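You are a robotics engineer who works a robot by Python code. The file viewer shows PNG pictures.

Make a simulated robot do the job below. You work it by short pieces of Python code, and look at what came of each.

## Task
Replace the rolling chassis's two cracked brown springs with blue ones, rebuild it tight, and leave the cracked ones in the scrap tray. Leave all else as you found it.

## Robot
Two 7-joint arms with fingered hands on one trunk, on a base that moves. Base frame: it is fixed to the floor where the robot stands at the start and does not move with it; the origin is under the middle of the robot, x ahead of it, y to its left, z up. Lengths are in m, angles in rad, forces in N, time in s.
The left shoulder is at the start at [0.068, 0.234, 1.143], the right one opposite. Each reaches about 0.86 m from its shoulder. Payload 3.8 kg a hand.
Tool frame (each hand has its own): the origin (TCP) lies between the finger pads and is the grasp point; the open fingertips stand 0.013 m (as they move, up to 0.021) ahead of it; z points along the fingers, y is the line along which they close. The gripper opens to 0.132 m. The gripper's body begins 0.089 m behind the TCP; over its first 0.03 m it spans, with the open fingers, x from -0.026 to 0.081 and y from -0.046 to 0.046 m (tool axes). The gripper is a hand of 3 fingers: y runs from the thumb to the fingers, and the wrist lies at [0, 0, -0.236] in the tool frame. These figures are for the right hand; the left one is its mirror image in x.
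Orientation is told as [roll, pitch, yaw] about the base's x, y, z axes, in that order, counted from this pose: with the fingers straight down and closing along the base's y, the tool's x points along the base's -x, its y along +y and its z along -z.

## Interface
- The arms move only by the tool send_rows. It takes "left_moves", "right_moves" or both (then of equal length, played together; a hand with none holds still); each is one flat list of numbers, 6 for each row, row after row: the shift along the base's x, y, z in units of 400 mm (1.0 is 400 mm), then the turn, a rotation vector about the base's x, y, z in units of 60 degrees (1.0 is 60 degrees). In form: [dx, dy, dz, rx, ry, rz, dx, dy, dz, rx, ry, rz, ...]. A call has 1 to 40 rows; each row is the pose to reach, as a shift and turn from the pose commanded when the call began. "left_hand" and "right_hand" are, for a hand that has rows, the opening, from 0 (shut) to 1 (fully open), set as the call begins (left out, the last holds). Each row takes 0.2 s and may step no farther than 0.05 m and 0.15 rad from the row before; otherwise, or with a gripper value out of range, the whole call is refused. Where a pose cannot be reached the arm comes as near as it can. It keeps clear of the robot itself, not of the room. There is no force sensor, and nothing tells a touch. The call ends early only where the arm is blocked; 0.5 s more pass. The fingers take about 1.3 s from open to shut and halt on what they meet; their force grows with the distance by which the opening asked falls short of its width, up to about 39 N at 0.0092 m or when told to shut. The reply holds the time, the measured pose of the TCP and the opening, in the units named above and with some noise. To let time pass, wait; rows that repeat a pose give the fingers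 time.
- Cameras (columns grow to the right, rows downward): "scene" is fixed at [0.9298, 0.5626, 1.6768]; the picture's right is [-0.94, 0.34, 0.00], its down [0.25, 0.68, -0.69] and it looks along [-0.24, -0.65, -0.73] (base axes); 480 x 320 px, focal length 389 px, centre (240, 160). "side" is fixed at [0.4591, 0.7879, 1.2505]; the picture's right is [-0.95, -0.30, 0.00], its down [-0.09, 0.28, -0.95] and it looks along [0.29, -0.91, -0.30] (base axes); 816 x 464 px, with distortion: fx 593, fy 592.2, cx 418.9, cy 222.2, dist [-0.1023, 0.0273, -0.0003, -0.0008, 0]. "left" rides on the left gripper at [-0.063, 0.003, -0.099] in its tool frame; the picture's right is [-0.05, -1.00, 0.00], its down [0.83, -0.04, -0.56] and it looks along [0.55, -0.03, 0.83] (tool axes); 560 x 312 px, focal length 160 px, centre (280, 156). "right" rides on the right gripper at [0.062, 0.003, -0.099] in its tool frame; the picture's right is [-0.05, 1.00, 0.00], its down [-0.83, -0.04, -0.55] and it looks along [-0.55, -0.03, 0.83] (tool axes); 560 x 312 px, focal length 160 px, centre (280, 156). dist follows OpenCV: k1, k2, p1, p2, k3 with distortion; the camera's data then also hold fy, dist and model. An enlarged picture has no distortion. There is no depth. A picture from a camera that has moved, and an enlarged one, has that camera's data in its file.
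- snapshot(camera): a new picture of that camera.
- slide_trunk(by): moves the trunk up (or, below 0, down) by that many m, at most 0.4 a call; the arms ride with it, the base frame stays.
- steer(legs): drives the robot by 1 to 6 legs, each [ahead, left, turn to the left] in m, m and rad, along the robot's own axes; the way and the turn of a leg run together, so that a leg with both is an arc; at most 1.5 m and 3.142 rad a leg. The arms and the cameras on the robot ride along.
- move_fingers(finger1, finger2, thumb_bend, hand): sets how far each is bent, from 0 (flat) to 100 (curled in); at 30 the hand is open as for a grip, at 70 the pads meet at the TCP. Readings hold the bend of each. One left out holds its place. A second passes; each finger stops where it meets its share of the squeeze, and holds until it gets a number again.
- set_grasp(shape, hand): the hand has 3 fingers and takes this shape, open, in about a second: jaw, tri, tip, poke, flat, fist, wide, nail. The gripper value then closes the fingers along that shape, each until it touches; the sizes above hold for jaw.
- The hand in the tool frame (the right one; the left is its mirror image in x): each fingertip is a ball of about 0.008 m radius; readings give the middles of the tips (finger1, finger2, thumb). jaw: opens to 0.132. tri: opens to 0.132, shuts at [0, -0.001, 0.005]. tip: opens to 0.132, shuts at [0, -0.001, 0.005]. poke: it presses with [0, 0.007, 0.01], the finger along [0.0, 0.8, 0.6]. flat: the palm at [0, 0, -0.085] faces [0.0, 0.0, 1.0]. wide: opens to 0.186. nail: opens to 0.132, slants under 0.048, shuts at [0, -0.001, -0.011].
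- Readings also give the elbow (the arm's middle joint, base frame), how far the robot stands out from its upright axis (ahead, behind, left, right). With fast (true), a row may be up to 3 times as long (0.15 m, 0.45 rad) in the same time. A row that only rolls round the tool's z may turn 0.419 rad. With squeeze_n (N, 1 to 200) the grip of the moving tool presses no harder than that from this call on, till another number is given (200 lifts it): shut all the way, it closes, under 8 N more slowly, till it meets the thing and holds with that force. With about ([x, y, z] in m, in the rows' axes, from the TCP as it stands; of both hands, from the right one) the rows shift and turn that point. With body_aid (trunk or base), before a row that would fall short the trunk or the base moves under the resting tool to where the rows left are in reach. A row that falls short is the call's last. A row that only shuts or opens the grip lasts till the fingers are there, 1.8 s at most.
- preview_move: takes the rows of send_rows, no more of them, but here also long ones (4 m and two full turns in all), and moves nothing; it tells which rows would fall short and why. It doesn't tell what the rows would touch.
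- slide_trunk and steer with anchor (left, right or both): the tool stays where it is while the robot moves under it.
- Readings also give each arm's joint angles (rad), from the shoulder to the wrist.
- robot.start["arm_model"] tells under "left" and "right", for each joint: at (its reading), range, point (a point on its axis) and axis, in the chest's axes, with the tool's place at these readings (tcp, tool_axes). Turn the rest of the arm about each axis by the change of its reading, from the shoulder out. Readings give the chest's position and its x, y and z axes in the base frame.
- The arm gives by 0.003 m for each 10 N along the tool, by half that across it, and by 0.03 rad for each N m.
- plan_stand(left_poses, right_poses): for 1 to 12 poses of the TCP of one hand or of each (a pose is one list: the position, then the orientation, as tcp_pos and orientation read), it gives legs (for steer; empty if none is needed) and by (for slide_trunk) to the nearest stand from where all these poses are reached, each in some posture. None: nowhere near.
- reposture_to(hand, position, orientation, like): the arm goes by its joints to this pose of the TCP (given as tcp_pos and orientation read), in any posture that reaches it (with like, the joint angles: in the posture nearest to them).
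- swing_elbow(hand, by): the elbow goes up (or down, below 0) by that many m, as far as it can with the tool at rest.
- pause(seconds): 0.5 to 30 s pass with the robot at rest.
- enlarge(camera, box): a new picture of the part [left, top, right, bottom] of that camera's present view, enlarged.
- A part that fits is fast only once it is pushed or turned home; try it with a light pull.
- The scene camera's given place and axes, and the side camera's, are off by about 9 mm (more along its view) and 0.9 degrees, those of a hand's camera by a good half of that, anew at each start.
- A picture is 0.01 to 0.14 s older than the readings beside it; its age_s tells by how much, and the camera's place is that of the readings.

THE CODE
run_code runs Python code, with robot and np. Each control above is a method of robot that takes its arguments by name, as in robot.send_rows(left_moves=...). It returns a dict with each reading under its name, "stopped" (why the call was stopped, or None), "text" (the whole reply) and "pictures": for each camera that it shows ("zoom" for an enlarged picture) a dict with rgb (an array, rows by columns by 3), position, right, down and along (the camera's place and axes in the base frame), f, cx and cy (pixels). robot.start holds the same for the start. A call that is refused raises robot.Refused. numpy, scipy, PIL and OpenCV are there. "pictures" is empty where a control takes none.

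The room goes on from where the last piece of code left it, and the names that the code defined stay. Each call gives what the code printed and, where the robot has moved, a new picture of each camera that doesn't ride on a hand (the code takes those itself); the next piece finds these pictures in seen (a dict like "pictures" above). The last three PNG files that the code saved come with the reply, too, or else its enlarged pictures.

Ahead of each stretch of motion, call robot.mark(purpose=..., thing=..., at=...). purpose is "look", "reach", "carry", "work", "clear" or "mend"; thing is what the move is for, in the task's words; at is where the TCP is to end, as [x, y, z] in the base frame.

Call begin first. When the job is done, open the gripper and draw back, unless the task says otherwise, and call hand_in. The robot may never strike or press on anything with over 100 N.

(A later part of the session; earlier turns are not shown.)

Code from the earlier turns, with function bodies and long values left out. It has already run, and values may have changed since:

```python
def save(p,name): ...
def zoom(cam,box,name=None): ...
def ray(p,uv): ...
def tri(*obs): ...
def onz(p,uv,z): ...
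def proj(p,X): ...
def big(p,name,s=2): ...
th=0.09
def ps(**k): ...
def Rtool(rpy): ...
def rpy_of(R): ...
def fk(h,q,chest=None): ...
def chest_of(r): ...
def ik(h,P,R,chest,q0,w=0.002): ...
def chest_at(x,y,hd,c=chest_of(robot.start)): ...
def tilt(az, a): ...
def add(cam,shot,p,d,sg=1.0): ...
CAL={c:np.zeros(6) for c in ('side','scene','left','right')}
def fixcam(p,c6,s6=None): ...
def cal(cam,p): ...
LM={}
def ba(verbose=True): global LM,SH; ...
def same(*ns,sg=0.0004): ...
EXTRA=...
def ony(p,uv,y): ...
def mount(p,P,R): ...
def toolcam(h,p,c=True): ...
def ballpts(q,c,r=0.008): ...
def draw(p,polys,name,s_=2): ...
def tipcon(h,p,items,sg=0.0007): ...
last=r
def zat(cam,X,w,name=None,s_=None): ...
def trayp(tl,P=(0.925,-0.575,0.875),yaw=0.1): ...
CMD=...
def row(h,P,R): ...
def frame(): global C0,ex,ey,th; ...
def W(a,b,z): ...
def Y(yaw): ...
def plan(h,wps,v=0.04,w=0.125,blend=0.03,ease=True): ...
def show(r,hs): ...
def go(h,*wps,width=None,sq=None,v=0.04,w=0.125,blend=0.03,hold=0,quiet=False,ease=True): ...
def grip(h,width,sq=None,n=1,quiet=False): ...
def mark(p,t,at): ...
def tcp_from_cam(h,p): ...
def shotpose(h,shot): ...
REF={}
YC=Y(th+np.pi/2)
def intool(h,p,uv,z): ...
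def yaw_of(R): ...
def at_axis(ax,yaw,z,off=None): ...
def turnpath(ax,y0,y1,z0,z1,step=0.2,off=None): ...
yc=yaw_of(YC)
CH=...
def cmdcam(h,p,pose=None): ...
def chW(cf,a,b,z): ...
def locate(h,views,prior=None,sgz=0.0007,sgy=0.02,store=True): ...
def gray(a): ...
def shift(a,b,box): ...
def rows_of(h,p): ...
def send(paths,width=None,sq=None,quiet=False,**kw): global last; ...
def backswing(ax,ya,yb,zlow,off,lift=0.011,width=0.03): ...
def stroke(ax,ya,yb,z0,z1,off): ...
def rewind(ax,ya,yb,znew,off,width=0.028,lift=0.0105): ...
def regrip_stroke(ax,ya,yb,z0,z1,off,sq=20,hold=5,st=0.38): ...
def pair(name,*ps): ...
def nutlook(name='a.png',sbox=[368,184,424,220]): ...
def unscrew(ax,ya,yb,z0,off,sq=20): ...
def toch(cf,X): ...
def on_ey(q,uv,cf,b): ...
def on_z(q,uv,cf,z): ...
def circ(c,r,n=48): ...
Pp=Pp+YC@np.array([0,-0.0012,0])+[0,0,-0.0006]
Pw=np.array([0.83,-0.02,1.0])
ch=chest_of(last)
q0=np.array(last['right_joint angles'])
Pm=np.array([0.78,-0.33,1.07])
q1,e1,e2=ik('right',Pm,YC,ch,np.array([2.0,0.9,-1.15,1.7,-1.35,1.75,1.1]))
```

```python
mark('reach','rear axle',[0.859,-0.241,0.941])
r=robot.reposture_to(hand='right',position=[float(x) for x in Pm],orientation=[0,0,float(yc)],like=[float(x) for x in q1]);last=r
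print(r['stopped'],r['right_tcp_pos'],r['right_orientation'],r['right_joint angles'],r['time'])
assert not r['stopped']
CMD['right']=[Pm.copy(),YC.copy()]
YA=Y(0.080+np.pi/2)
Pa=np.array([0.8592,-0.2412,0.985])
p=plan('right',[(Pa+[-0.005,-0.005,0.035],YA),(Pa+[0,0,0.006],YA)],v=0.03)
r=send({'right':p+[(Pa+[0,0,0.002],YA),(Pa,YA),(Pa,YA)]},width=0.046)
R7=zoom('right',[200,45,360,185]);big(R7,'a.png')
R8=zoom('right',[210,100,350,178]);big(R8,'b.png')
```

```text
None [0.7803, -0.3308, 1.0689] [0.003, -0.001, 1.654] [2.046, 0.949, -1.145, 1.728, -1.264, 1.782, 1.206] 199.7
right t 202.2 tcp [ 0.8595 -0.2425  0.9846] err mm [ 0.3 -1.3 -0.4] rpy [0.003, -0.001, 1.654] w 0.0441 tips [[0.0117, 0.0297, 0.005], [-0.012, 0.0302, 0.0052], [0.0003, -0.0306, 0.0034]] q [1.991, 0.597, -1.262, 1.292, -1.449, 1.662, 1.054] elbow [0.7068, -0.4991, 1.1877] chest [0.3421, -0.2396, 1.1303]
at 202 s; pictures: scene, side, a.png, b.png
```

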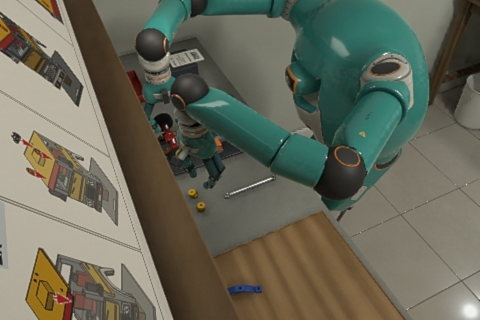

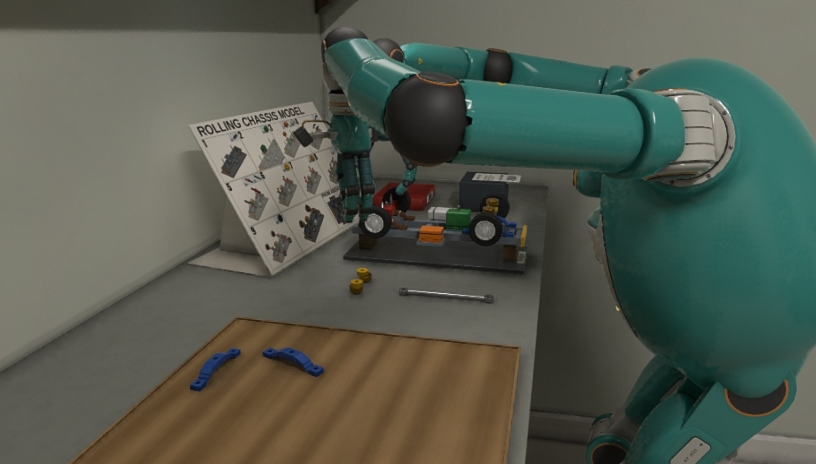

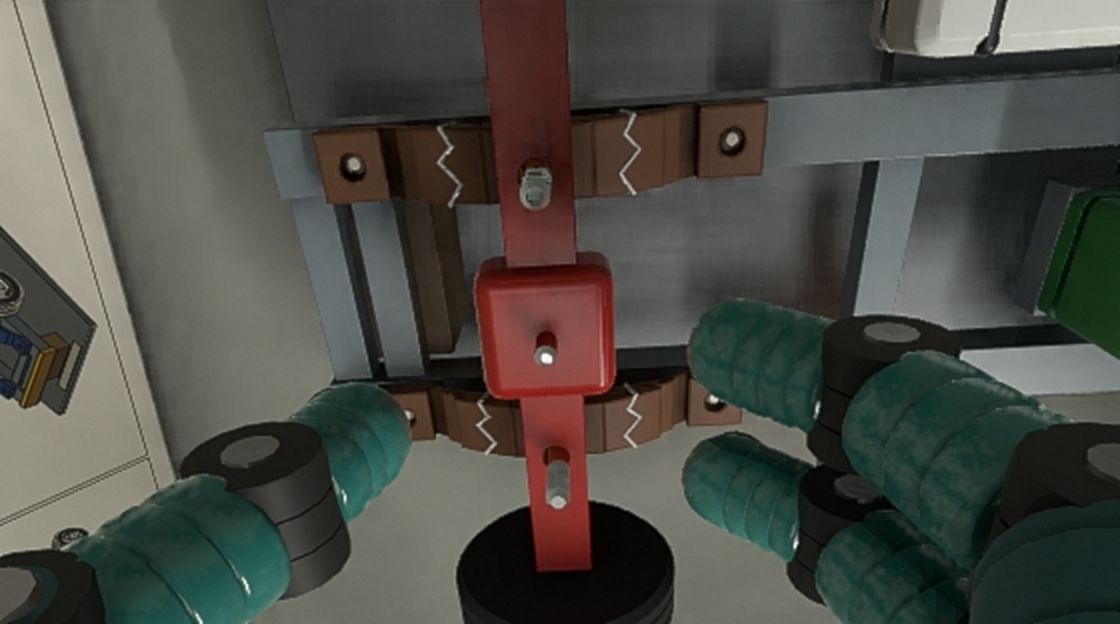

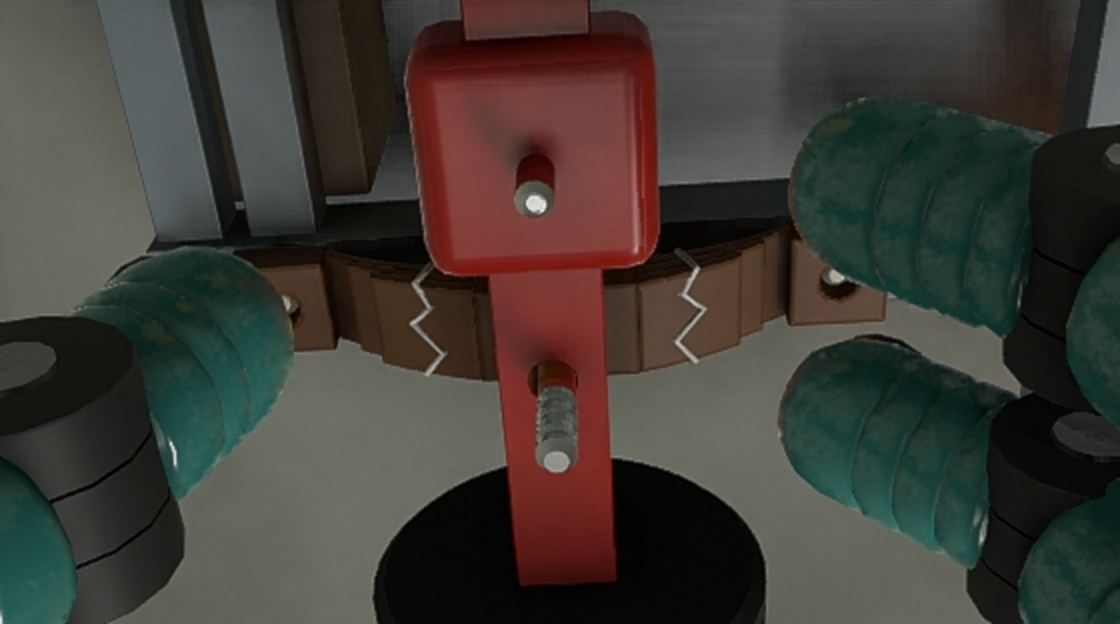

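```python
EXTRA.append(tipcon('right',R8,[([0.012,0.030,0.005],[(435,49),(405,66),(395,95),(412,130)]),([-0.012,0.030,0.005],[(430,169),(400,183),(389,212),(400,238)]),([0,-0.0307,0.0037],[(105,124),(137,141),(147,170)])],0.0005))
cl=CAL['left'].copy();ba(False);print(CAL['right'],CAL['left']-cl);CAL['left']=cl
cfR=locate('right',[(R7,dict(RRa=(176.5,83),RRb=(366,70.5),tipR=(267.5,97))),(R8,dict(tipL=(278.5,230.5),RLb=(419,140.5)))],prior=[0.859,-0.2414,th,0.001],sgz=0.002)
q=cmdcam('right',R8);q7_=cmdcam('right',R7)
print('pin',on_z(q,(267.5,101.5),cfR,0.953))
for qq,uv in [(q7_,(241,3)),(q7_,(283,3)),(q,(260,291)),(q,(308,290))]: print('axle edge',on_z(qq,uv,cfR,0.9395))
print('hole L',on_z(q,(276.5,189),cfR,0.9395))
for uv in [(204,50),(329,50),(265,137),(265,21)]: print('block',on_z(q,uv,cfR,0.943))
draw(R8,[(ballpts(toolcam('right',R8),t),'red') for t in last['right_fingertips']],'a.png',1)
```

```text
[ 0.0024  0.0045  0.0048 -0.0049 -0.006   0.    ] [-0.0001 -0.     -0.0004 -0.0003  0.001  -0.0015]
chassis in cmd frame [ 0.86   -0.2425  0.0835  0.001 ] res [ 0.5 -0.5  0.5 -0.1 -0.   1.1 -0.7  0.6  0.2 -1.3  0.  -0.1]
pin [0.0005 0.0006 0.953 ]
axle edge [ 0.0073 -0.0559  0.9395]
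axle edge [-0.0064 -0.0551  0.9395]
axle edge [0.0073 0.0642 0.9395]
axle edge [-0.0064  0.0646  0.9395]
hole L [0.0005 0.0305 0.9395]
block [ 0.0141 -0.008   0.943 ]
block [-0.0134 -0.0065  0.943 ]
block [0.0022 0.0138 0.943 ]
block [ 0.0002 -0.0136  0.943 ]
at 202 s; pictures: a.png
```

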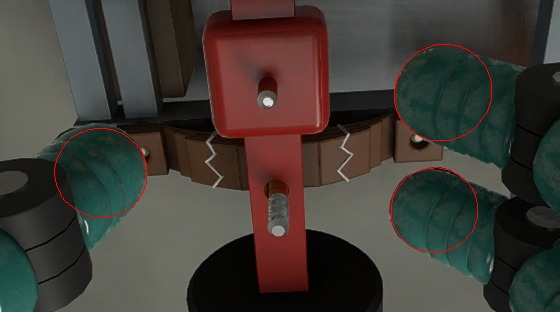

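```python
YA=Y(0.082+np.pi/2)
Pax=chW(cfR,0.0,0.0004,0.941);REF['axle']=(Pax.copy(),YA.copy())
go('right',(Pax,YA),v=0.015,quiet=True)
r=grip('right',0.0,sq=30,n=2)
RA0=zoom('right',[190,30,370,230]);
mark('work','rear axle',Pax+[0,0,0.04])
r=go('right',(Pax+[0,0,0.012],YA),v=0.003)
RA1=zoom('right',[190,30,370,230]);pair('a.png',RA0,RA1)
zoom('side',[350,178,450,250],'b.png');
```

```text
right t 205.1 tcp [ 0.8599 -0.2404  0.9409] err mm [-0.1  1.7 -1.1] rpy [0.003, -0.001, 1.654] w 0.0263 tips [[0.0121, 0.021, 0.0047], [-0.0124, 0.0206, 0.0049], [0.0005, -0.0179, 0.0034]] q [1.927, 0.586, -1.293, 1.312, -1.496, 1.597, 1.061] elbow [0.7079, -0.4995, 1.1667] chest [0.3422, -0.2396, 1.1302]
right t 206.7 tcp [ 0.8595 -0.2424  0.9536] err mm [-0.5 -0.3 -0.4] rpy [0.0, -0.001, 1.651] w 0.0262 tips [[0.0121, 0.0199, 0.0044], [-0.0124, 0.0206, 0.0049], [0.0005, -0.0179, 0.0034]] q [1.944, 0.592, -1.283, 1.314, -1.482, 1.614, 1.061] elbow [0.7105, -0.4981, 1.1731] chest [0.3425, -0.2396, 1.1302]
at 207 s; pictures: scene, side, a.png, b.png
```

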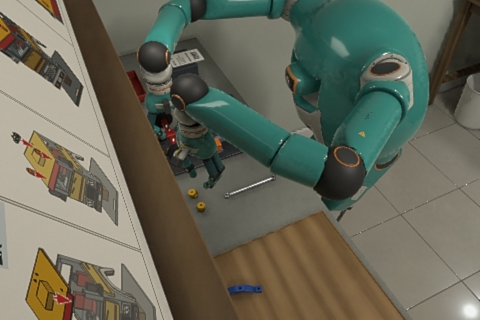

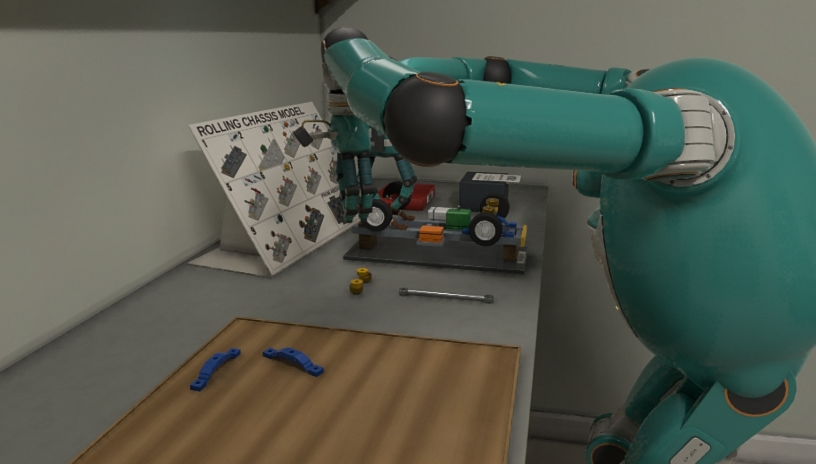

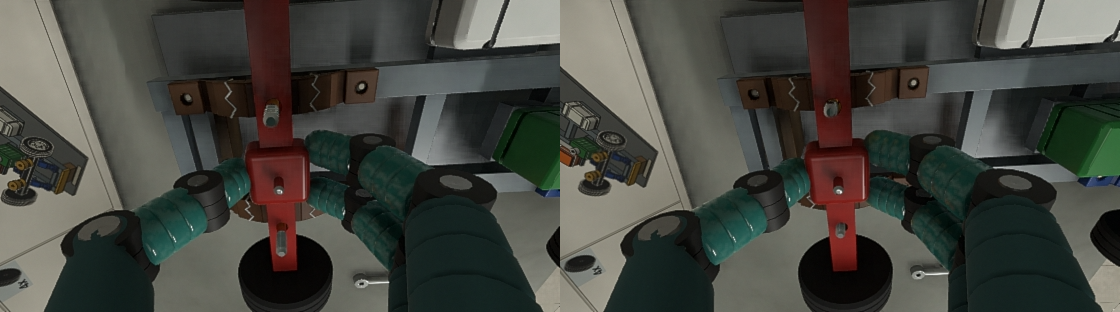

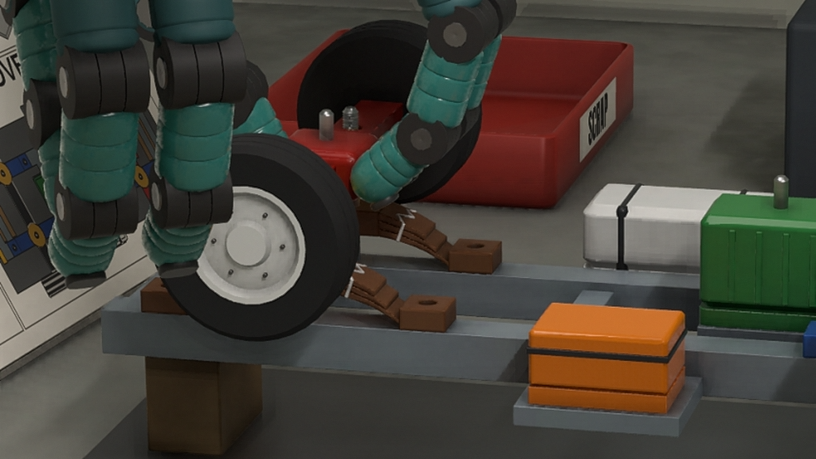

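```python
r=go('right',(Pax+[0,0,0.038],YA),v=0.005)
RA2=zoom('right',[205,50,345,190]);big(RA2,'a.png');RA2w=zoom('right',[190,30,370,230])
REF['axle_up']=CMD['right'][0].copy()
Ph=np.array([0.655,-0.56,1.025])
print(robot.preview_move(right_moves=row('right',Pax+[0,0,0.085],YA)+row('right',Ph,YA))['text'], fk('right',ik('right',Ph,YA,ch,np.array([1.9,1.6,-1.2,2.3,-1.2,1.6,1.2]))[0],ch)[2][3])
mark('carry','rear axle',Ph)
r=go('right',(Pax+[0,0,0.088],YA),(Ph,YA),v=0.035,blend=0.02)
YS=Y(0.080);cf=np.array([0.8594,-0.2415,0.080,0.0007])
Ps=chW(cf,0,-0.03,0.982)
mark('reach','right cracked brown spring',chW(cf,0,-0.03,0.928))
p=plan('left',[(Ps+[0,0.04,0.025],YS),(Ps+[0,0,0.005],YS)],v=0.035,blend=0.03)
r=send({'left':p+[(Ps+[0,0,0.0015],YS),(Ps,YS),(Ps,YS)]},width=0.026)
B17=zoom('left',[190,50,330,190]);big(B17,'b.png')
```

```text
right t 208.5 tcp [ 0.8583 -0.2404  0.9798] err mm [-1.7  1.7 -0.2] rpy [0.002, -0.002, 1.654] w 0.0262 tips [[0.0121, 0.0199, 0.0044], [-0.0124, 0.0206, 0.0049], [0.0005, -0.0179, 0.0034]] q [1.984, 0.595, -1.264, 1.292, -1.454, 1.655, 1.052] elbow [0.7095, -0.4976, 1.1874] chest [0.3422, -0.2396, 1.1303]
every row is in reach
right fingertips at the last pose, as now bent (base frame): [[0.636, -0.574, 1.02], [0.633, -0.55, 1.02], [0.673, -0.559, 1.022]] [ 0.4507 -0.7771  1.2381]
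right t 211.7 tcp [ 0.6521 -0.5599  1.0245] err mm [-2.9  0.1 -0.5] rpy [0.002, -0.004, 1.654] w 0.0262 tips [[0.0121, 0.0199, 0.0044], [-0.012, 0.02, 0.0062], [0.0005, -0.0179, 0.0034]] q [1.726, 1.869, -1.023, 2.318, -1.133, 1.616, 0.829] elbow [0.4522, -0.7788, 1.2335] chest [0.344, -0.2397, 1.128]
left t 214.2 tcp [ 0.8623 -0.2713  0.9841] err mm [0.5 0.1 1.4] rpy [0.005, 0.002, 0.08] w 0.0254 tips [[-0.0121, 0.0215, 0.005], [0.012, 0.0204, 0.0054], [-0.0004, -0.0211, 0.0045]] q [1.988, 0.48, -1.178, 1.18, -1.527, 1.726, -0.353] elbow [0.7102, -0.0148, 1.1767] chest [0.3442, -0.2396, 1.1274]
at 214 s; pictures: scene, side, a.png, b.png
```

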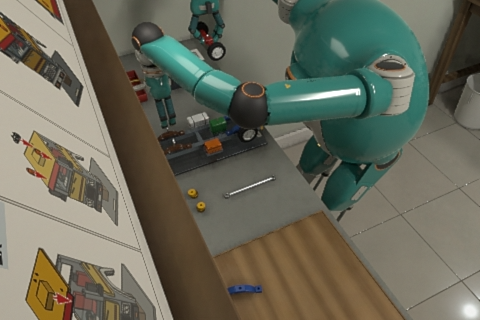

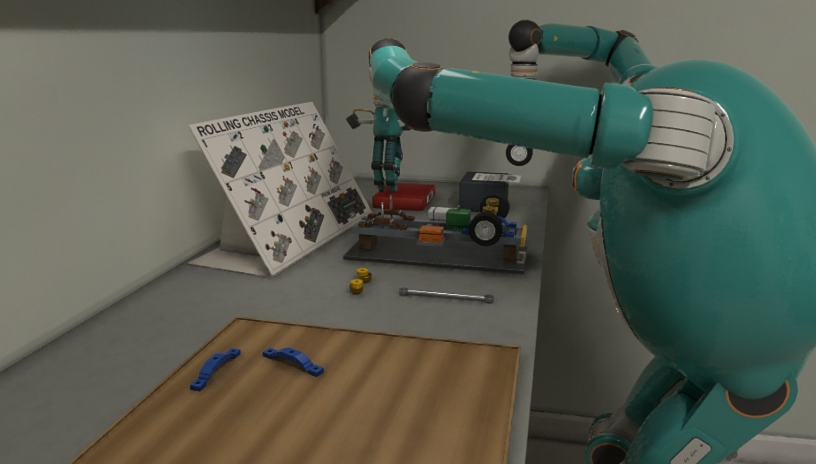

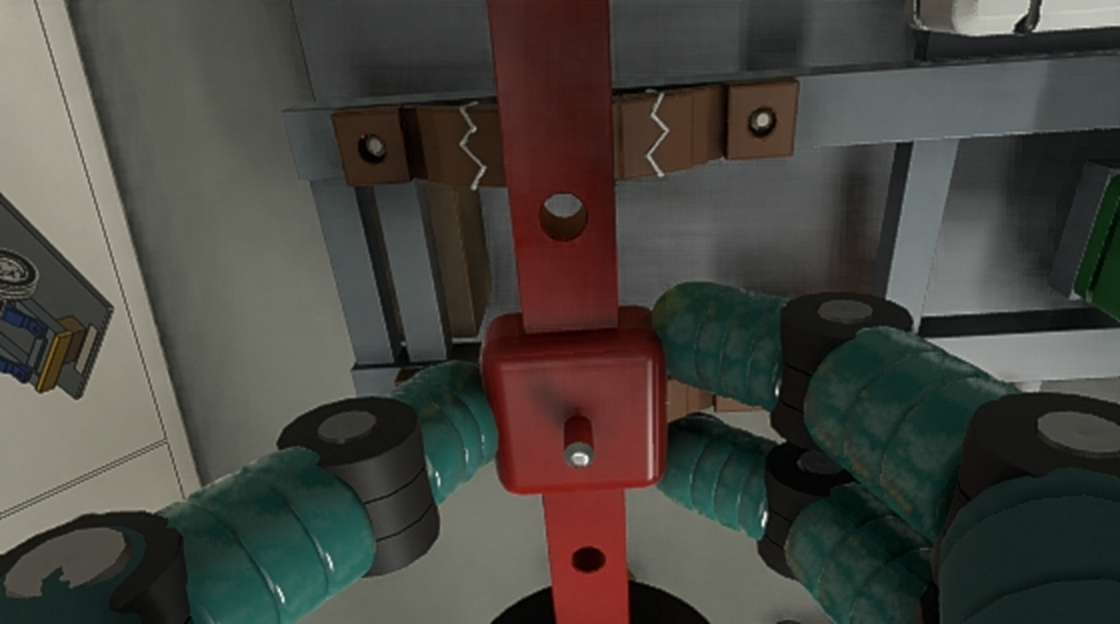

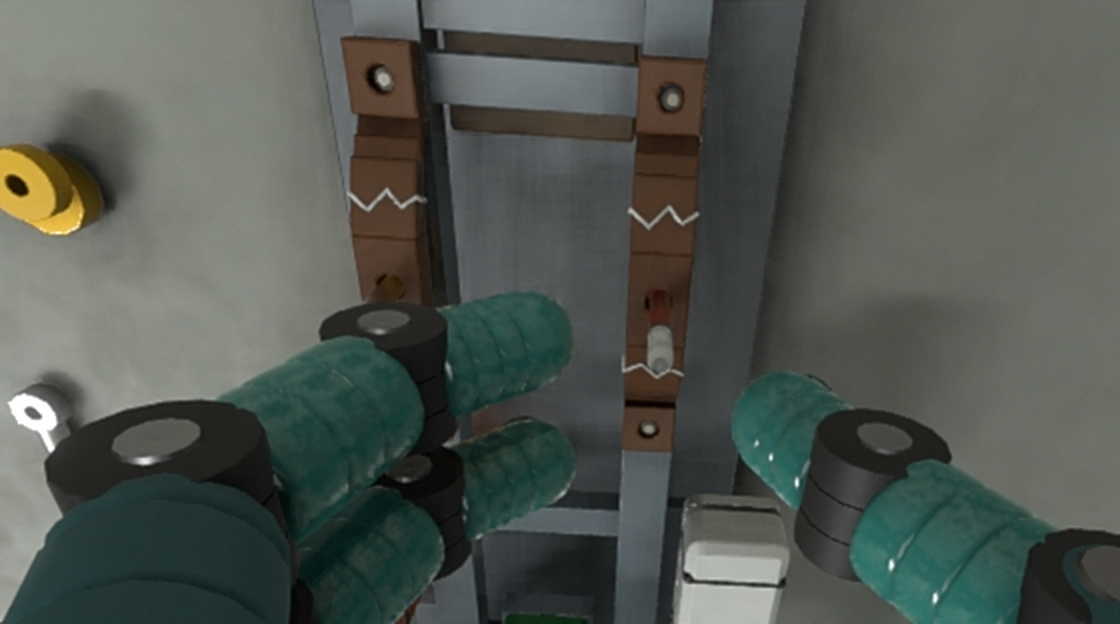

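```python
for n in ('RLa','RLb','RRa','RRb'): CH['p'+n]=CH[n][:2]+(0.9155,)
cf=locate('left',[(B17,dict(pRRa=(336.5,50),pRLa=(191.5,39),pRRb=(324.5,214.5),tipR=(330,181.5)))],prior=[0.859,-0.2414,0.08,0.0005])
q=cmdcam('left',B17)
print('spring R holes',on_z(q,(336,49),cf,0.9165),on_z(q,(324.5,214.5),cf,0.9165),'mid edges',on_z(q,(314,150),cf,0.9277),on_z(q,(344.5,152),cf,0.9277))
YS=Y(cf[2])
Psr=chW(cf,0,-0.03+0.0004,0.928)
go('left',(Psr,YS),v=0.014,quiet=True)
r=grip('left',0.0,sq=18,n=2)
G0=zoom('left',[190,50,330,200]);Gs=zoom('side',[355,185,425,231])
mark('work','right cracked brown spring',Psr+[0,0,0.055])
r=go('left',(Psr+[0,0,0.012],YS),v=0.003)
G1=zoom('left',[190,50,330,200]);pair('a.png',G0,G1);save(Gs,'b.png');zoom('side',[355,185,425,231],'c.png');
```

```text
chassis in cmd frame [ 0.8598 -0.2435  0.0784 -0.0001] res [-0.1 -0.6 -0.4 -0.1 -0.2  0.2  0.5  0.8 -0.8 -0.1]
spring R holes [ 0.0402 -0.0298  0.9165] [-0.0393 -0.0301  0.9165] mid edges [ 0.0005 -0.0228  0.9277] [ 0.0004 -0.0366  0.9277]
left t 217.4 tcp [ 0.8633 -0.2734  0.9285] err mm [ 1.2 -0.3  0.6] rpy [0.006, 0.002, 0.082] w 0.0108 tips [[-0.0113, 0.0122, 0.0051], [0.0121, 0.011, 0.0058], [-0.0005, -0.0136, 0.0027]] q [1.906, 0.459, -1.222, 1.197, -1.583, 1.642, -0.346] elbow [0.7125, -0.0151, 1.1448] chest [0.3442, -0.2394, 1.1274]
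left t 219.0 tcp [ 0.8626 -0.2736  0.9389] err mm [ 0.5 -0.5 -1. ] rpy [0.005, 0.0, 0.082] w 0.0106 tips [[-0.0122, 0.0132, 0.0055], [0.0121, 0.011, 0.0058], [-0.0005, -0.0136, 0.0027]] q [1.922, 0.466, -1.213, 1.203, -1.571, 1.66, -0.34] elbow [0.716, -0.0169, 1.1493] chest [0.3445, -0.2394, 1.1273]
at 219 s; pictures: scene, side, a.png, b.png, c.png
```

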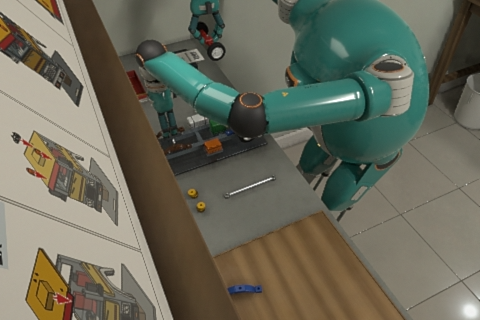

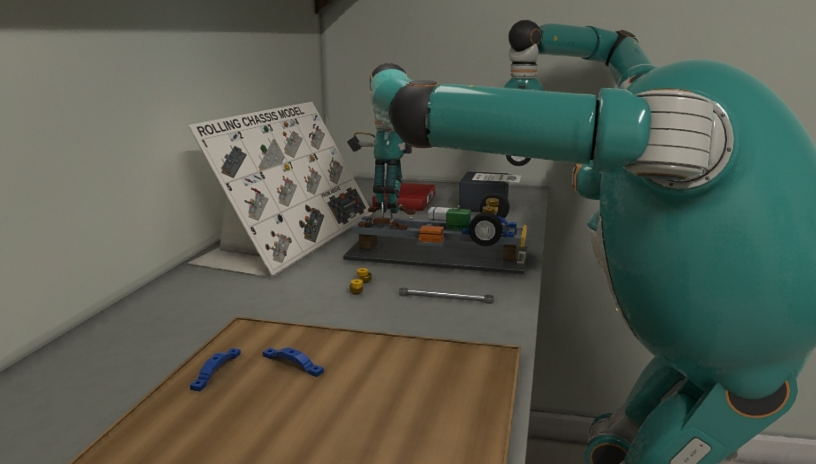

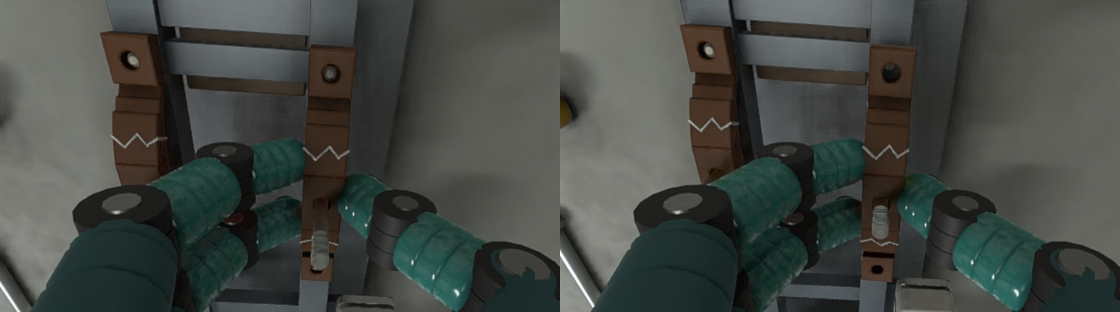

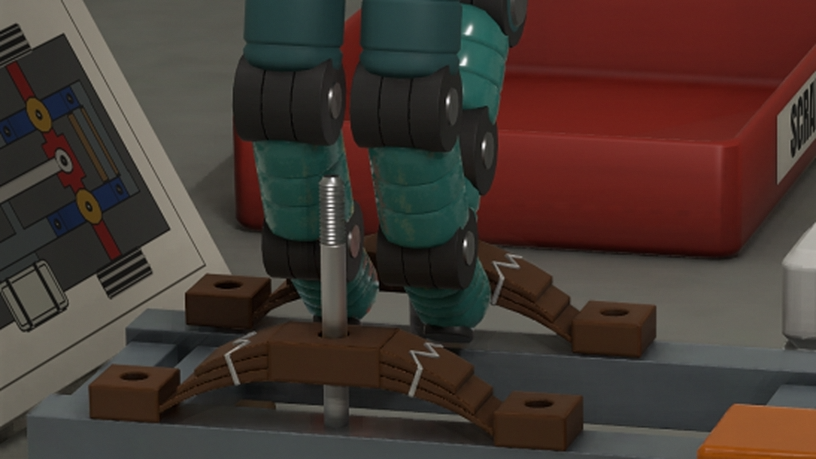

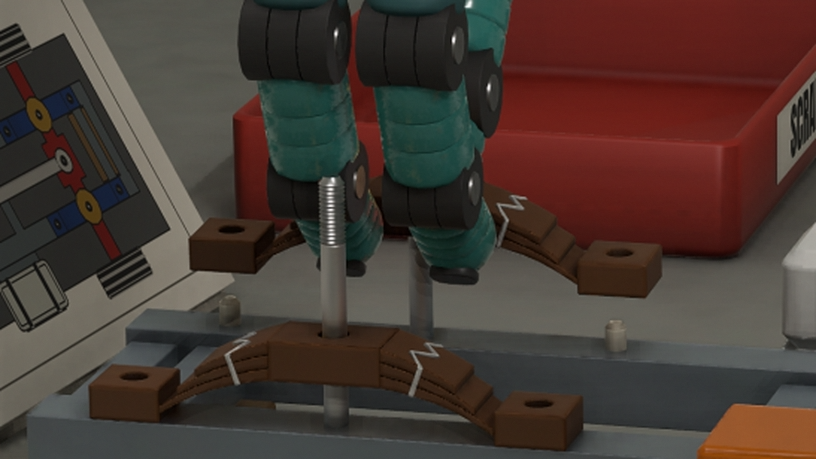

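```python
r=go('left',(Psr+[0,0,0.045],YS),v=0.007,quiet=True)
G2=zoom('left',[190,50,330,200]);big(G2,'a.png');REF['sprR_up']=(CMD['left'][0].copy(),YS.copy())
az=-0.85;ua=np.array([np.cos(az),np.sin(az),0])
def droppose(piv,tl):
    R=tilt(az,tl)@Y(az);return np.array([piv[0],piv[1],0.8565])-R@np.array([0.047,0,0.0185]),R
def traypath(piv,tl,start):
    P,R=droppose(piv,tl)
    return [(start+[0,0,0.03],None),(np.array([0.865,-0.41,1.0]),tilt(az,0.45)@Y(-0.45)),(P+[0,0,0.055]-ua*0.012,R),(P,R)]
for piv in ((0.903,-0.582),(0.932,-0.562)):
  for tl in (0.8,0.9,1.0):
    p=plan('left',traypath(piv,tl,CMD['left'][0]),v=0.035)
    print(piv,tl,droppose(piv,tl)[0],len(p),robot.preview_move(left_moves=rows_of('left',p))['text'].split('\n')[0][:230])
```

```text
(0.903, -0.582) 0.8 [ 0.9159 -0.5966  0.9031] 15 every row is in reach
(0.903, -0.582) 0.9 [ 0.9127 -0.5931  0.9048] 15 every row is in reach
(0.903, -0.582) 1.0 [ 0.9095 -0.5894  0.906 ] 15 every row is in reach
(0.932, -0.562) 0.8 [ 0.9449 -0.5766  0.9031] 15 left hand would fall short: row 14, 15 (row 14: the arm is stretched; short by 0.014 m and 0.0 rad; the last pose is in reach with the trunk moved by -0.05 m; with body_aid the robot looks for a place from which the rows are in re
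(0.932, -0.562) 0.9 [ 0.9417 -0.5731  0.9048] 15 every row is in reach
(0.932, -0.562) 1.0 [ 0.9385 -0.5694  0.906 ] 15 every row is in reach
at 221 s; pictures: scene, side, a.png
```

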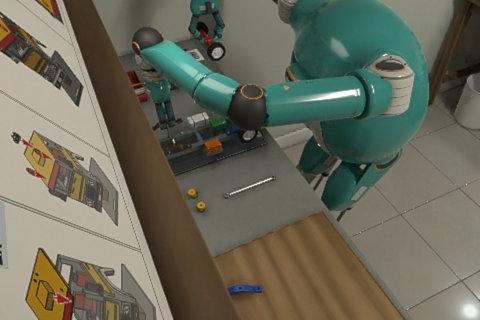

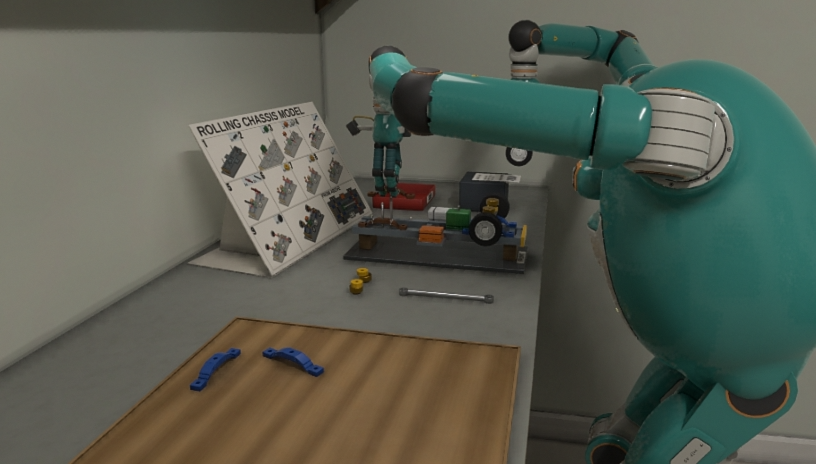

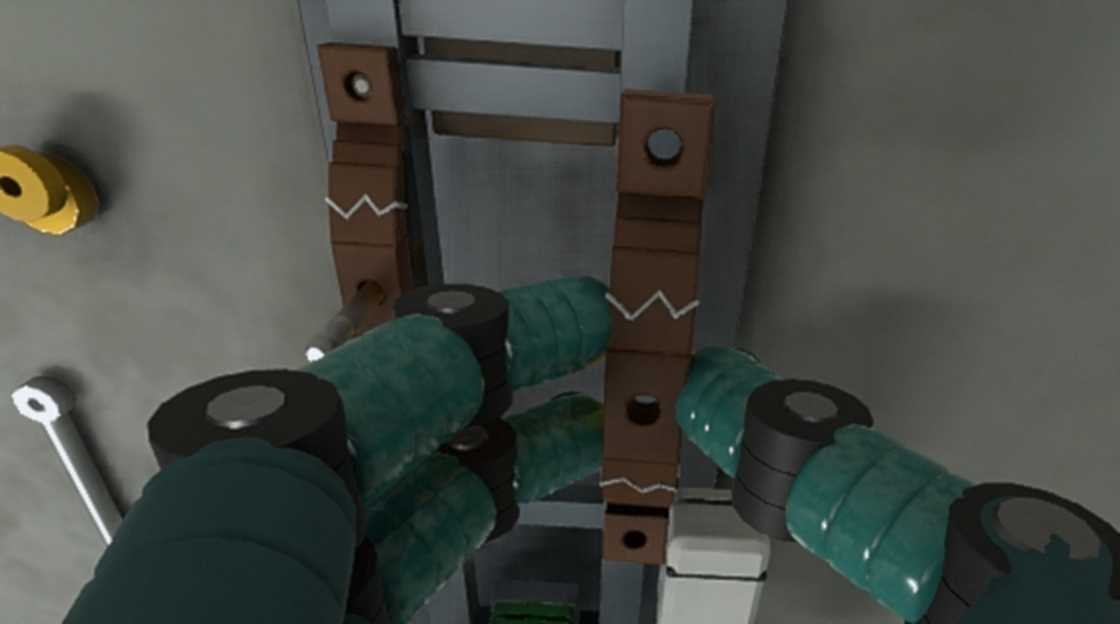

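```python
P,R=droppose((0.903,-0.582),0.82)
mark('carry','right cracked brown spring',P)
w=traypath((0.903,-0.582),0.82,CMD['left'][0]);w[-1]=(P+[0,0,0.032]-ua*0.005,R)
r=go('left',*w,v=0.035)
T0=robot.snapshot(camera='left')['pictures']['left']
q=cmdcam('left',T0)
trc=np.array([LM[k] for k in ('trNearL','trNearR','trFarR','trFarL','trNearL')])
draw(T0,[(proj(q,trc),'yellow')],'a.png');zoom('side',[350,140,470,215],'b.png');
```

```text
left t 223.9 tcp [ 0.9116 -0.594   0.9345] err mm [-0.3 -1.8 -1. ] rpy [-0.011, -0.821, -0.844] w 0.01 tips [[-0.0125, 0.0117, 0.0048], [0.0121, 0.011, 0.0058], [-0.0005, -0.0136, 0.0027]] q [1.99, -0.201, -1.23, 0.496, -1.934, 0.738, -1.203] elbow [0.6408, -0.2134, 1.1122] chest [0.3442, -0.2396, 1.1274]
at 224 s; pictures: scene, side, a.png, b.png
```

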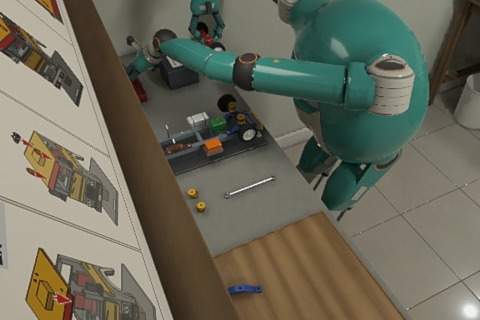

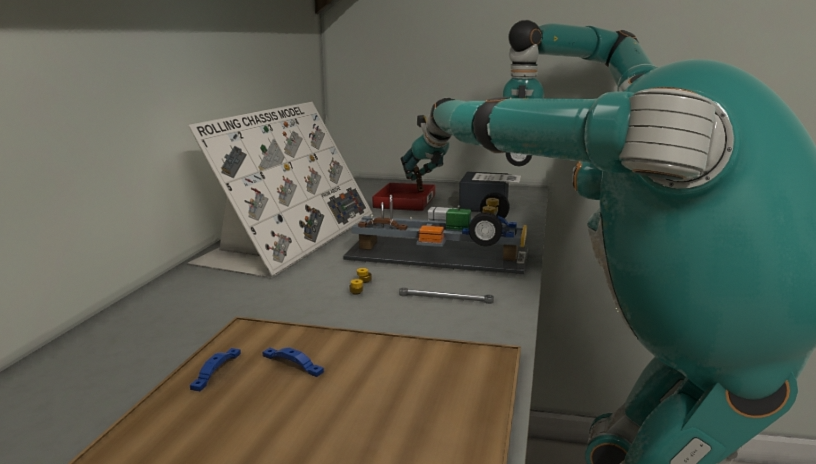

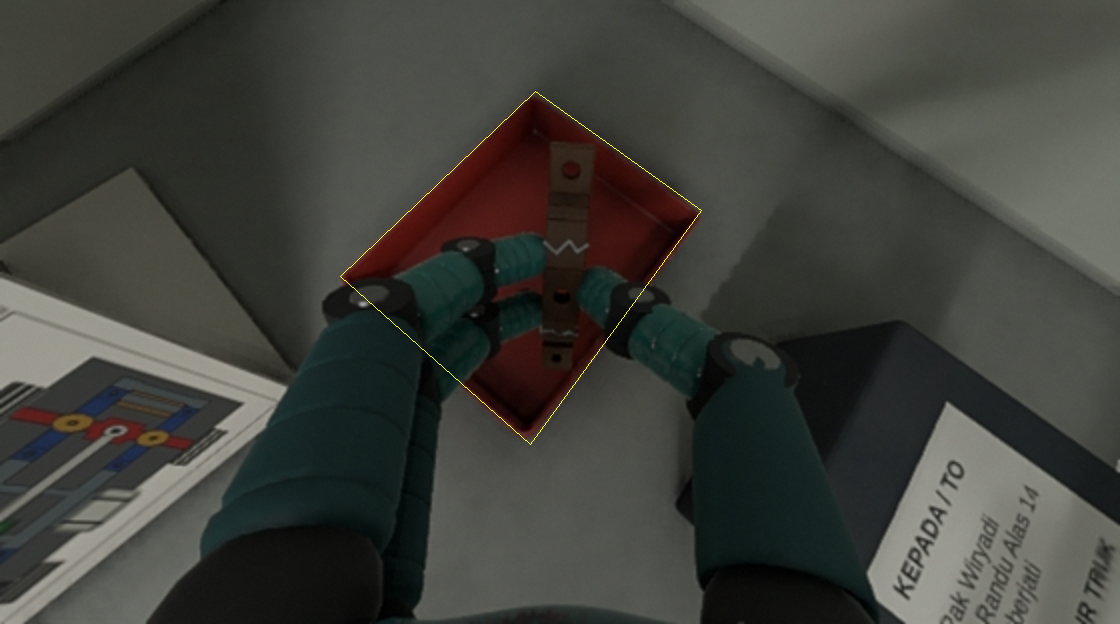

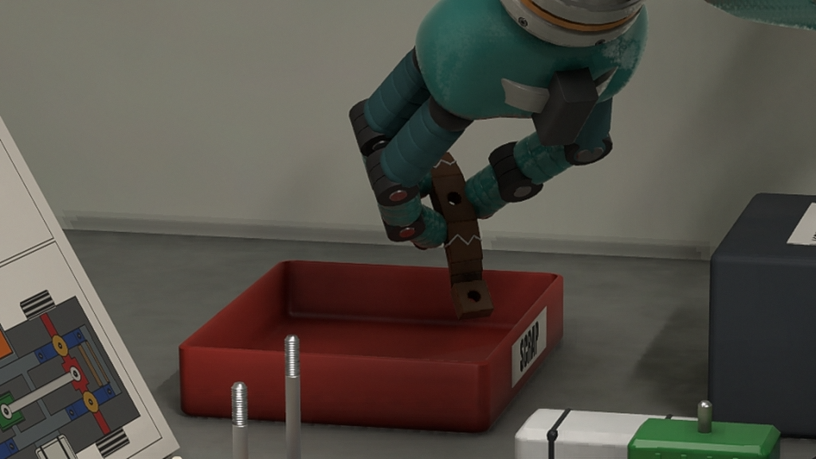

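```python
go('left',(P-[0,0,0.001],R),v=0.012,quiet=True)
mark('clear','right cracked brown spring',P+[0,0,0.06])
grip('left',0.026,quiet=True)
T1=robot.snapshot(camera='left')['pictures']['left']
Ps=chW(cf,0,0.03,0.982)
mark('reach','left cracked brown spring',chW(cf,0,0.03,0.928))
p=plan('left',[(P+[0,0,0.055]-ua*0.02,R),(np.array([0.862,-0.41,1.0]),tilt(az,0.45)@Y(-0.45)),(Ps+[0,-0.02,0.028],YS),(Ps+[0,0,0.005],YS)],v=0.04)
r=send({'left':p+[(Ps+[0,0,0.0015],YS),(Ps,YS),(Ps,YS)]})
save(T1,'a.png')
B18=zoom('left',[230,50,370,190]);big(B18,'b.png')
```

```text
left t 230.0 tcp [ 0.8585 -0.2128  0.9809] err mm [ 1.   0.8 -1. ] rpy [0.001, 0.0, 0.077] w 0.0265 tips [[-0.0119, 0.021, 0.0056], [0.0115, 0.0212, 0.0058], [-0.0004, -0.0219, 0.0039]] q [1.932, 0.654, -1.187, 1.363, -1.503, 1.709, -0.356] elbow [0.7086, 0.0425, 1.1741] chest [0.3437, -0.2398, 1.1287]
at 230 s; pictures: scene, side, a.png, b.png
```

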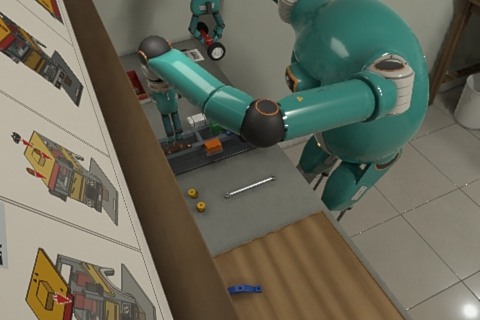

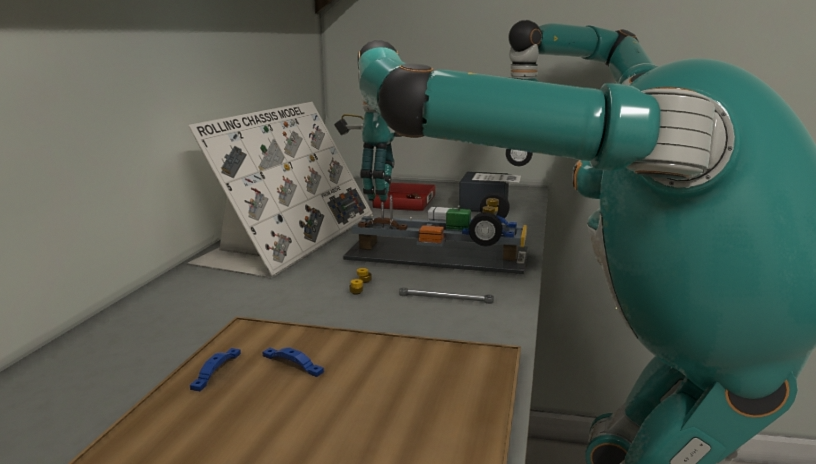

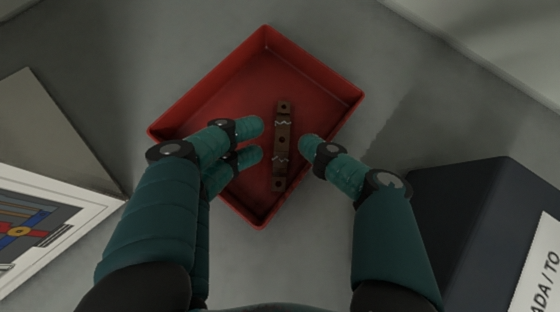

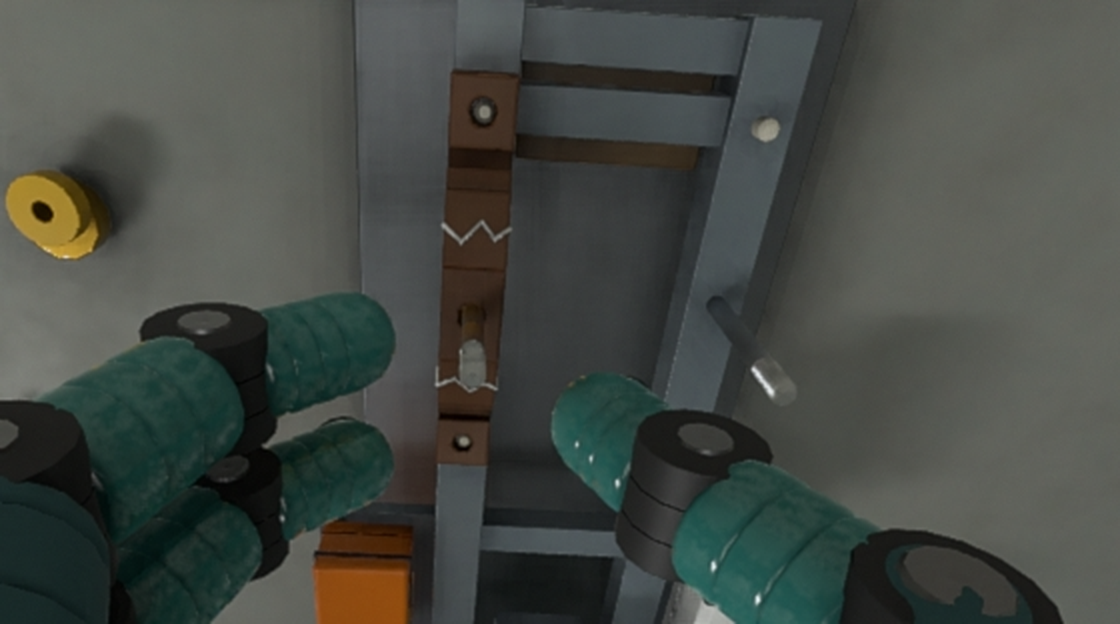

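```python
cf=locate('left',[(B18,dict(pRLa=(242,56),pRLb=(231.5,220.5),tipL=(235.5,191.5),tipR=(392.5,197.5),pRRa=(384,65)))],prior=[0.859,-0.2425,0.08,0.0005])
q=cmdcam('left',B18)
print('spring L holes',on_z(q,(241.5,55),cf,0.9165),on_z(q,(231,221),cf,0.9165),'mid edges',on_z(q,(220.5,158),cf,0.9277),on_z(q,(251,159),cf,0.9277))
YS=Y(cf[2]);Psl=chW(cf,0,0.03+0.0005,0.928)
go('left',(Psl,YS),v=0.014,width=0.023,quiet=True)
r=grip('left',0.0,sq=18,n=2)
G3=zoom('left',[230,50,370,200])
mark('work','left cracked brown spring',Psl+[0,0,0.045])
p=[(Psl+[0,0,d],YS) for d in (0.002,0.005,0.008,0.012,0.018,0.025,0.032,0.039,0.043,0.045)]
r=send({'left':p})
G4=zoom('left',[230,50,370,200]);pair('a.png',G3,G4);zoom('side',[345,175,425,235],'b.png');REF['sprL_up']=(CMD['left'][0].copy(),YS.copy())
```

```text
chassis in cmd frame [ 0.8577 -0.2439  0.0858  0.001 ] res [-0.5  0.4  0.5 -0.2  0.4 -1.3  0.2  0.7 -0.5  0.2  0.6  0.3]
spring L holes [0.0407 0.03   0.9165] [-0.0399  0.0305  0.9165] mid edges [-0.0001  0.037   0.9277] [0.0002 0.0233 0.9277]
left t 232.8 tcp [ 0.8563 -0.2139  0.9293] err mm [ 1.2 -0.4  0.3] rpy [0.001, -0.002, 0.089] w 0.0093 tips [[-0.012, 0.0127, 0.005], [0.0121, 0.013, 0.0058], [-0.0002, -0.012, 0.0033]] q [1.852, 0.646, -1.223, 1.403, -1.56, 1.63, -0.326] elbow [0.7113, 0.0454, 1.1445] chest [0.3438, -0.2398, 1.1287]
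left t 235.3 tcp [ 0.8535 -0.2154  0.9732] err mm [-1.6 -1.9 -0.8] rpy [0.001, -0.002, 0.087] w 0.0094 tips [[-0.012, 0.0127, 0.005], [0.0121, 0.013, 0.0058], [-0.0002, -0.012, 0.0033]] q [1.918, 0.658, -1.189, 1.393, -1.51, 1.696, -0.325] elbow [0.7108, 0.0423, 1.1688] chest [0.3437, -0.2399, 1.1287]
at 235 s; pictures: scene, side, a.png, b.png
```

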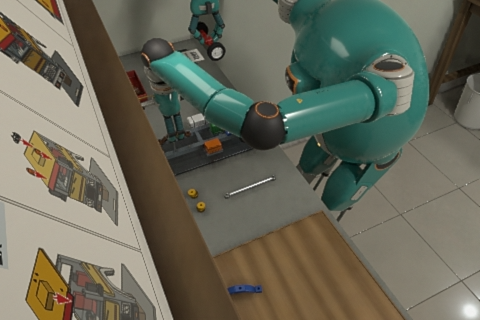

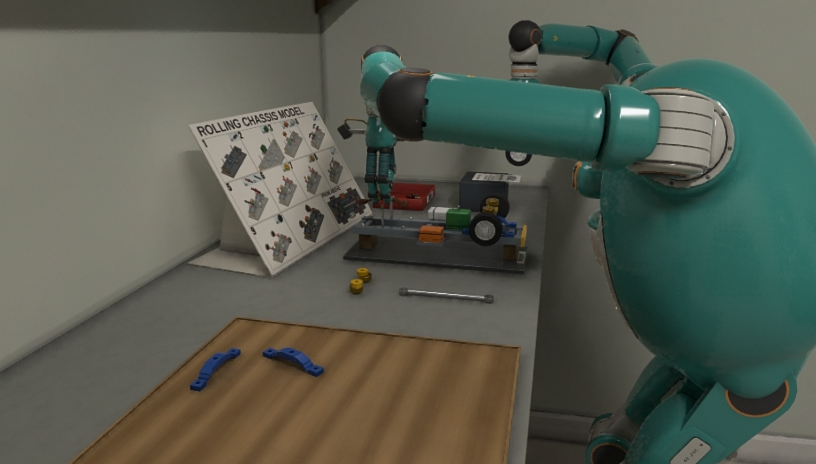

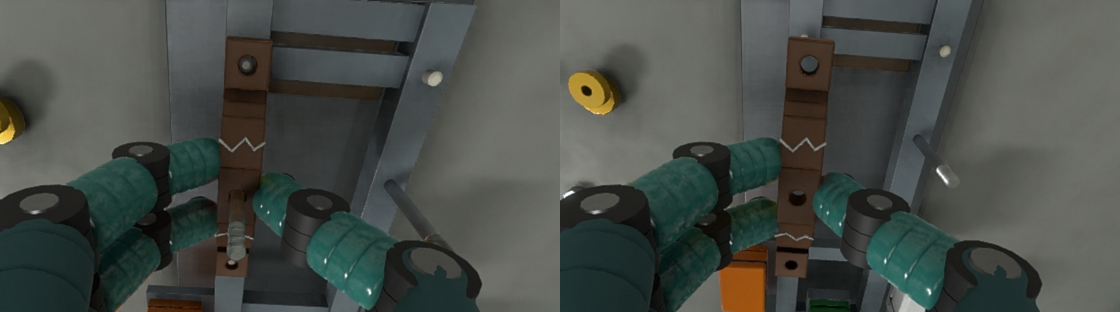

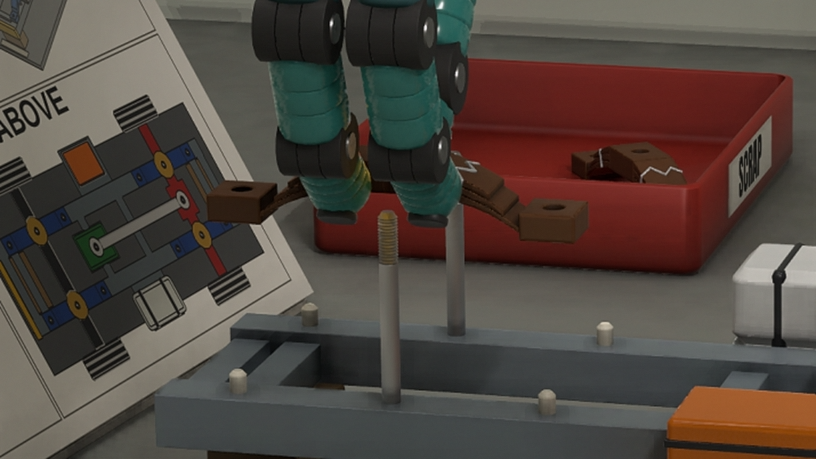

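```python
piv=(0.929,-0.564);P,R=droppose(piv,0.9)
mark('carry','left cracked brown spring',P)
st=CMD['left'][0].copy()
w=[(st+[0,0,0.04],None),(np.array([0.865,-0.41,1.005]),tilt(az,0.45)@Y(-0.45)),(P+[0,0,0.055]-ua*0.014,R),(P+[0,0,0.014],R)]
p=plan('left',w,v=0.035)+[(P+[0,0,0.005],R),(P-[0,0,0.001],R)]
print(robot.preview_move(left_moves=rows_of('left',p))['text'].split('\n')[0][:200])
send({'left':p})
mark('clear','left cracked brown spring',P+[0,0,0.06])
grip('left',0.026,quiet=True)
T2=robot.snapshot(camera='left')['pictures']['left'];save(T2,'a.png')
n1=LM['n1m'].copy();yn1=float(np.arctan2(*(LM['n1a']-LM['n1b'])[1::-1]));print(n1,yn1,LM['n1a'])
Pn=np.r_[n1[:2],0.915]
mark('reach','blue spring',np.r_[n1[:2],0.872])
p=plan('left',[(P+[0,0,0.055]-ua*0.022,R),(np.array([0.85,-0.40,1.01]),tilt(az,0.42)@Y(-0.5)),(np.array([0.83,-0.15,1.015]),Y(yn1)),(Pn+[0,-0.02,0.06],Y(yn1)),(Pn+[0,0,0.006],Y(yn1))],v=0.043,blend=0.05)
r=send({'left':p+[(Pn+[0,0,0.002],Y(yn1)),(Pn,Y(yn1)),(Pn,Y(yn1))]},width=0.03)
B19=zoom('left',[210,50,350,190]);big(B19,'b.png')
```

```text
every row is in reach
left t 239.1 tcp [ 0.9396 -0.5734  0.9036] err mm [ 0.9  1.7 -0.2] rpy [-0.007, -0.904, -0.843] w 0.0089 tips [[-0.0119, 0.0129, 0.006], [0.0121, 0.013, 0.0058], [-0.0005, -0.0131, 0.0043]] q [1.88, -0.136, -1.288, 0.56, -2.021, 0.59, -1.155] elbow [0.6539, -0.1878, 1.0871] chest [0.3438, -0.2398, 1.1287]
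[0.8192 0.2058 0.8735] -0.25224936546292737 [0.8582 0.1957 0.8623]
left t 245.8 tcp [0.8197 0.2048 0.915 ] err mm [ 0.5 -1.   0. ] rpy [0.0, 0.002, -0.254] w 0.0295 tips [[-0.0119, 0.0228, 0.0056], [0.0118, 0.0231, 0.0056], [0.0003, -0.0241, 0.0045]] q [1.47, 1.574, -1.131, 1.576, -1.431, 1.489, -1.456] elbow [0.5335, 0.2819, 1.171] chest [0.3446, -0.2404, 1.1273]
at 246 s; pictures: scene, side, a.png, b.png
```

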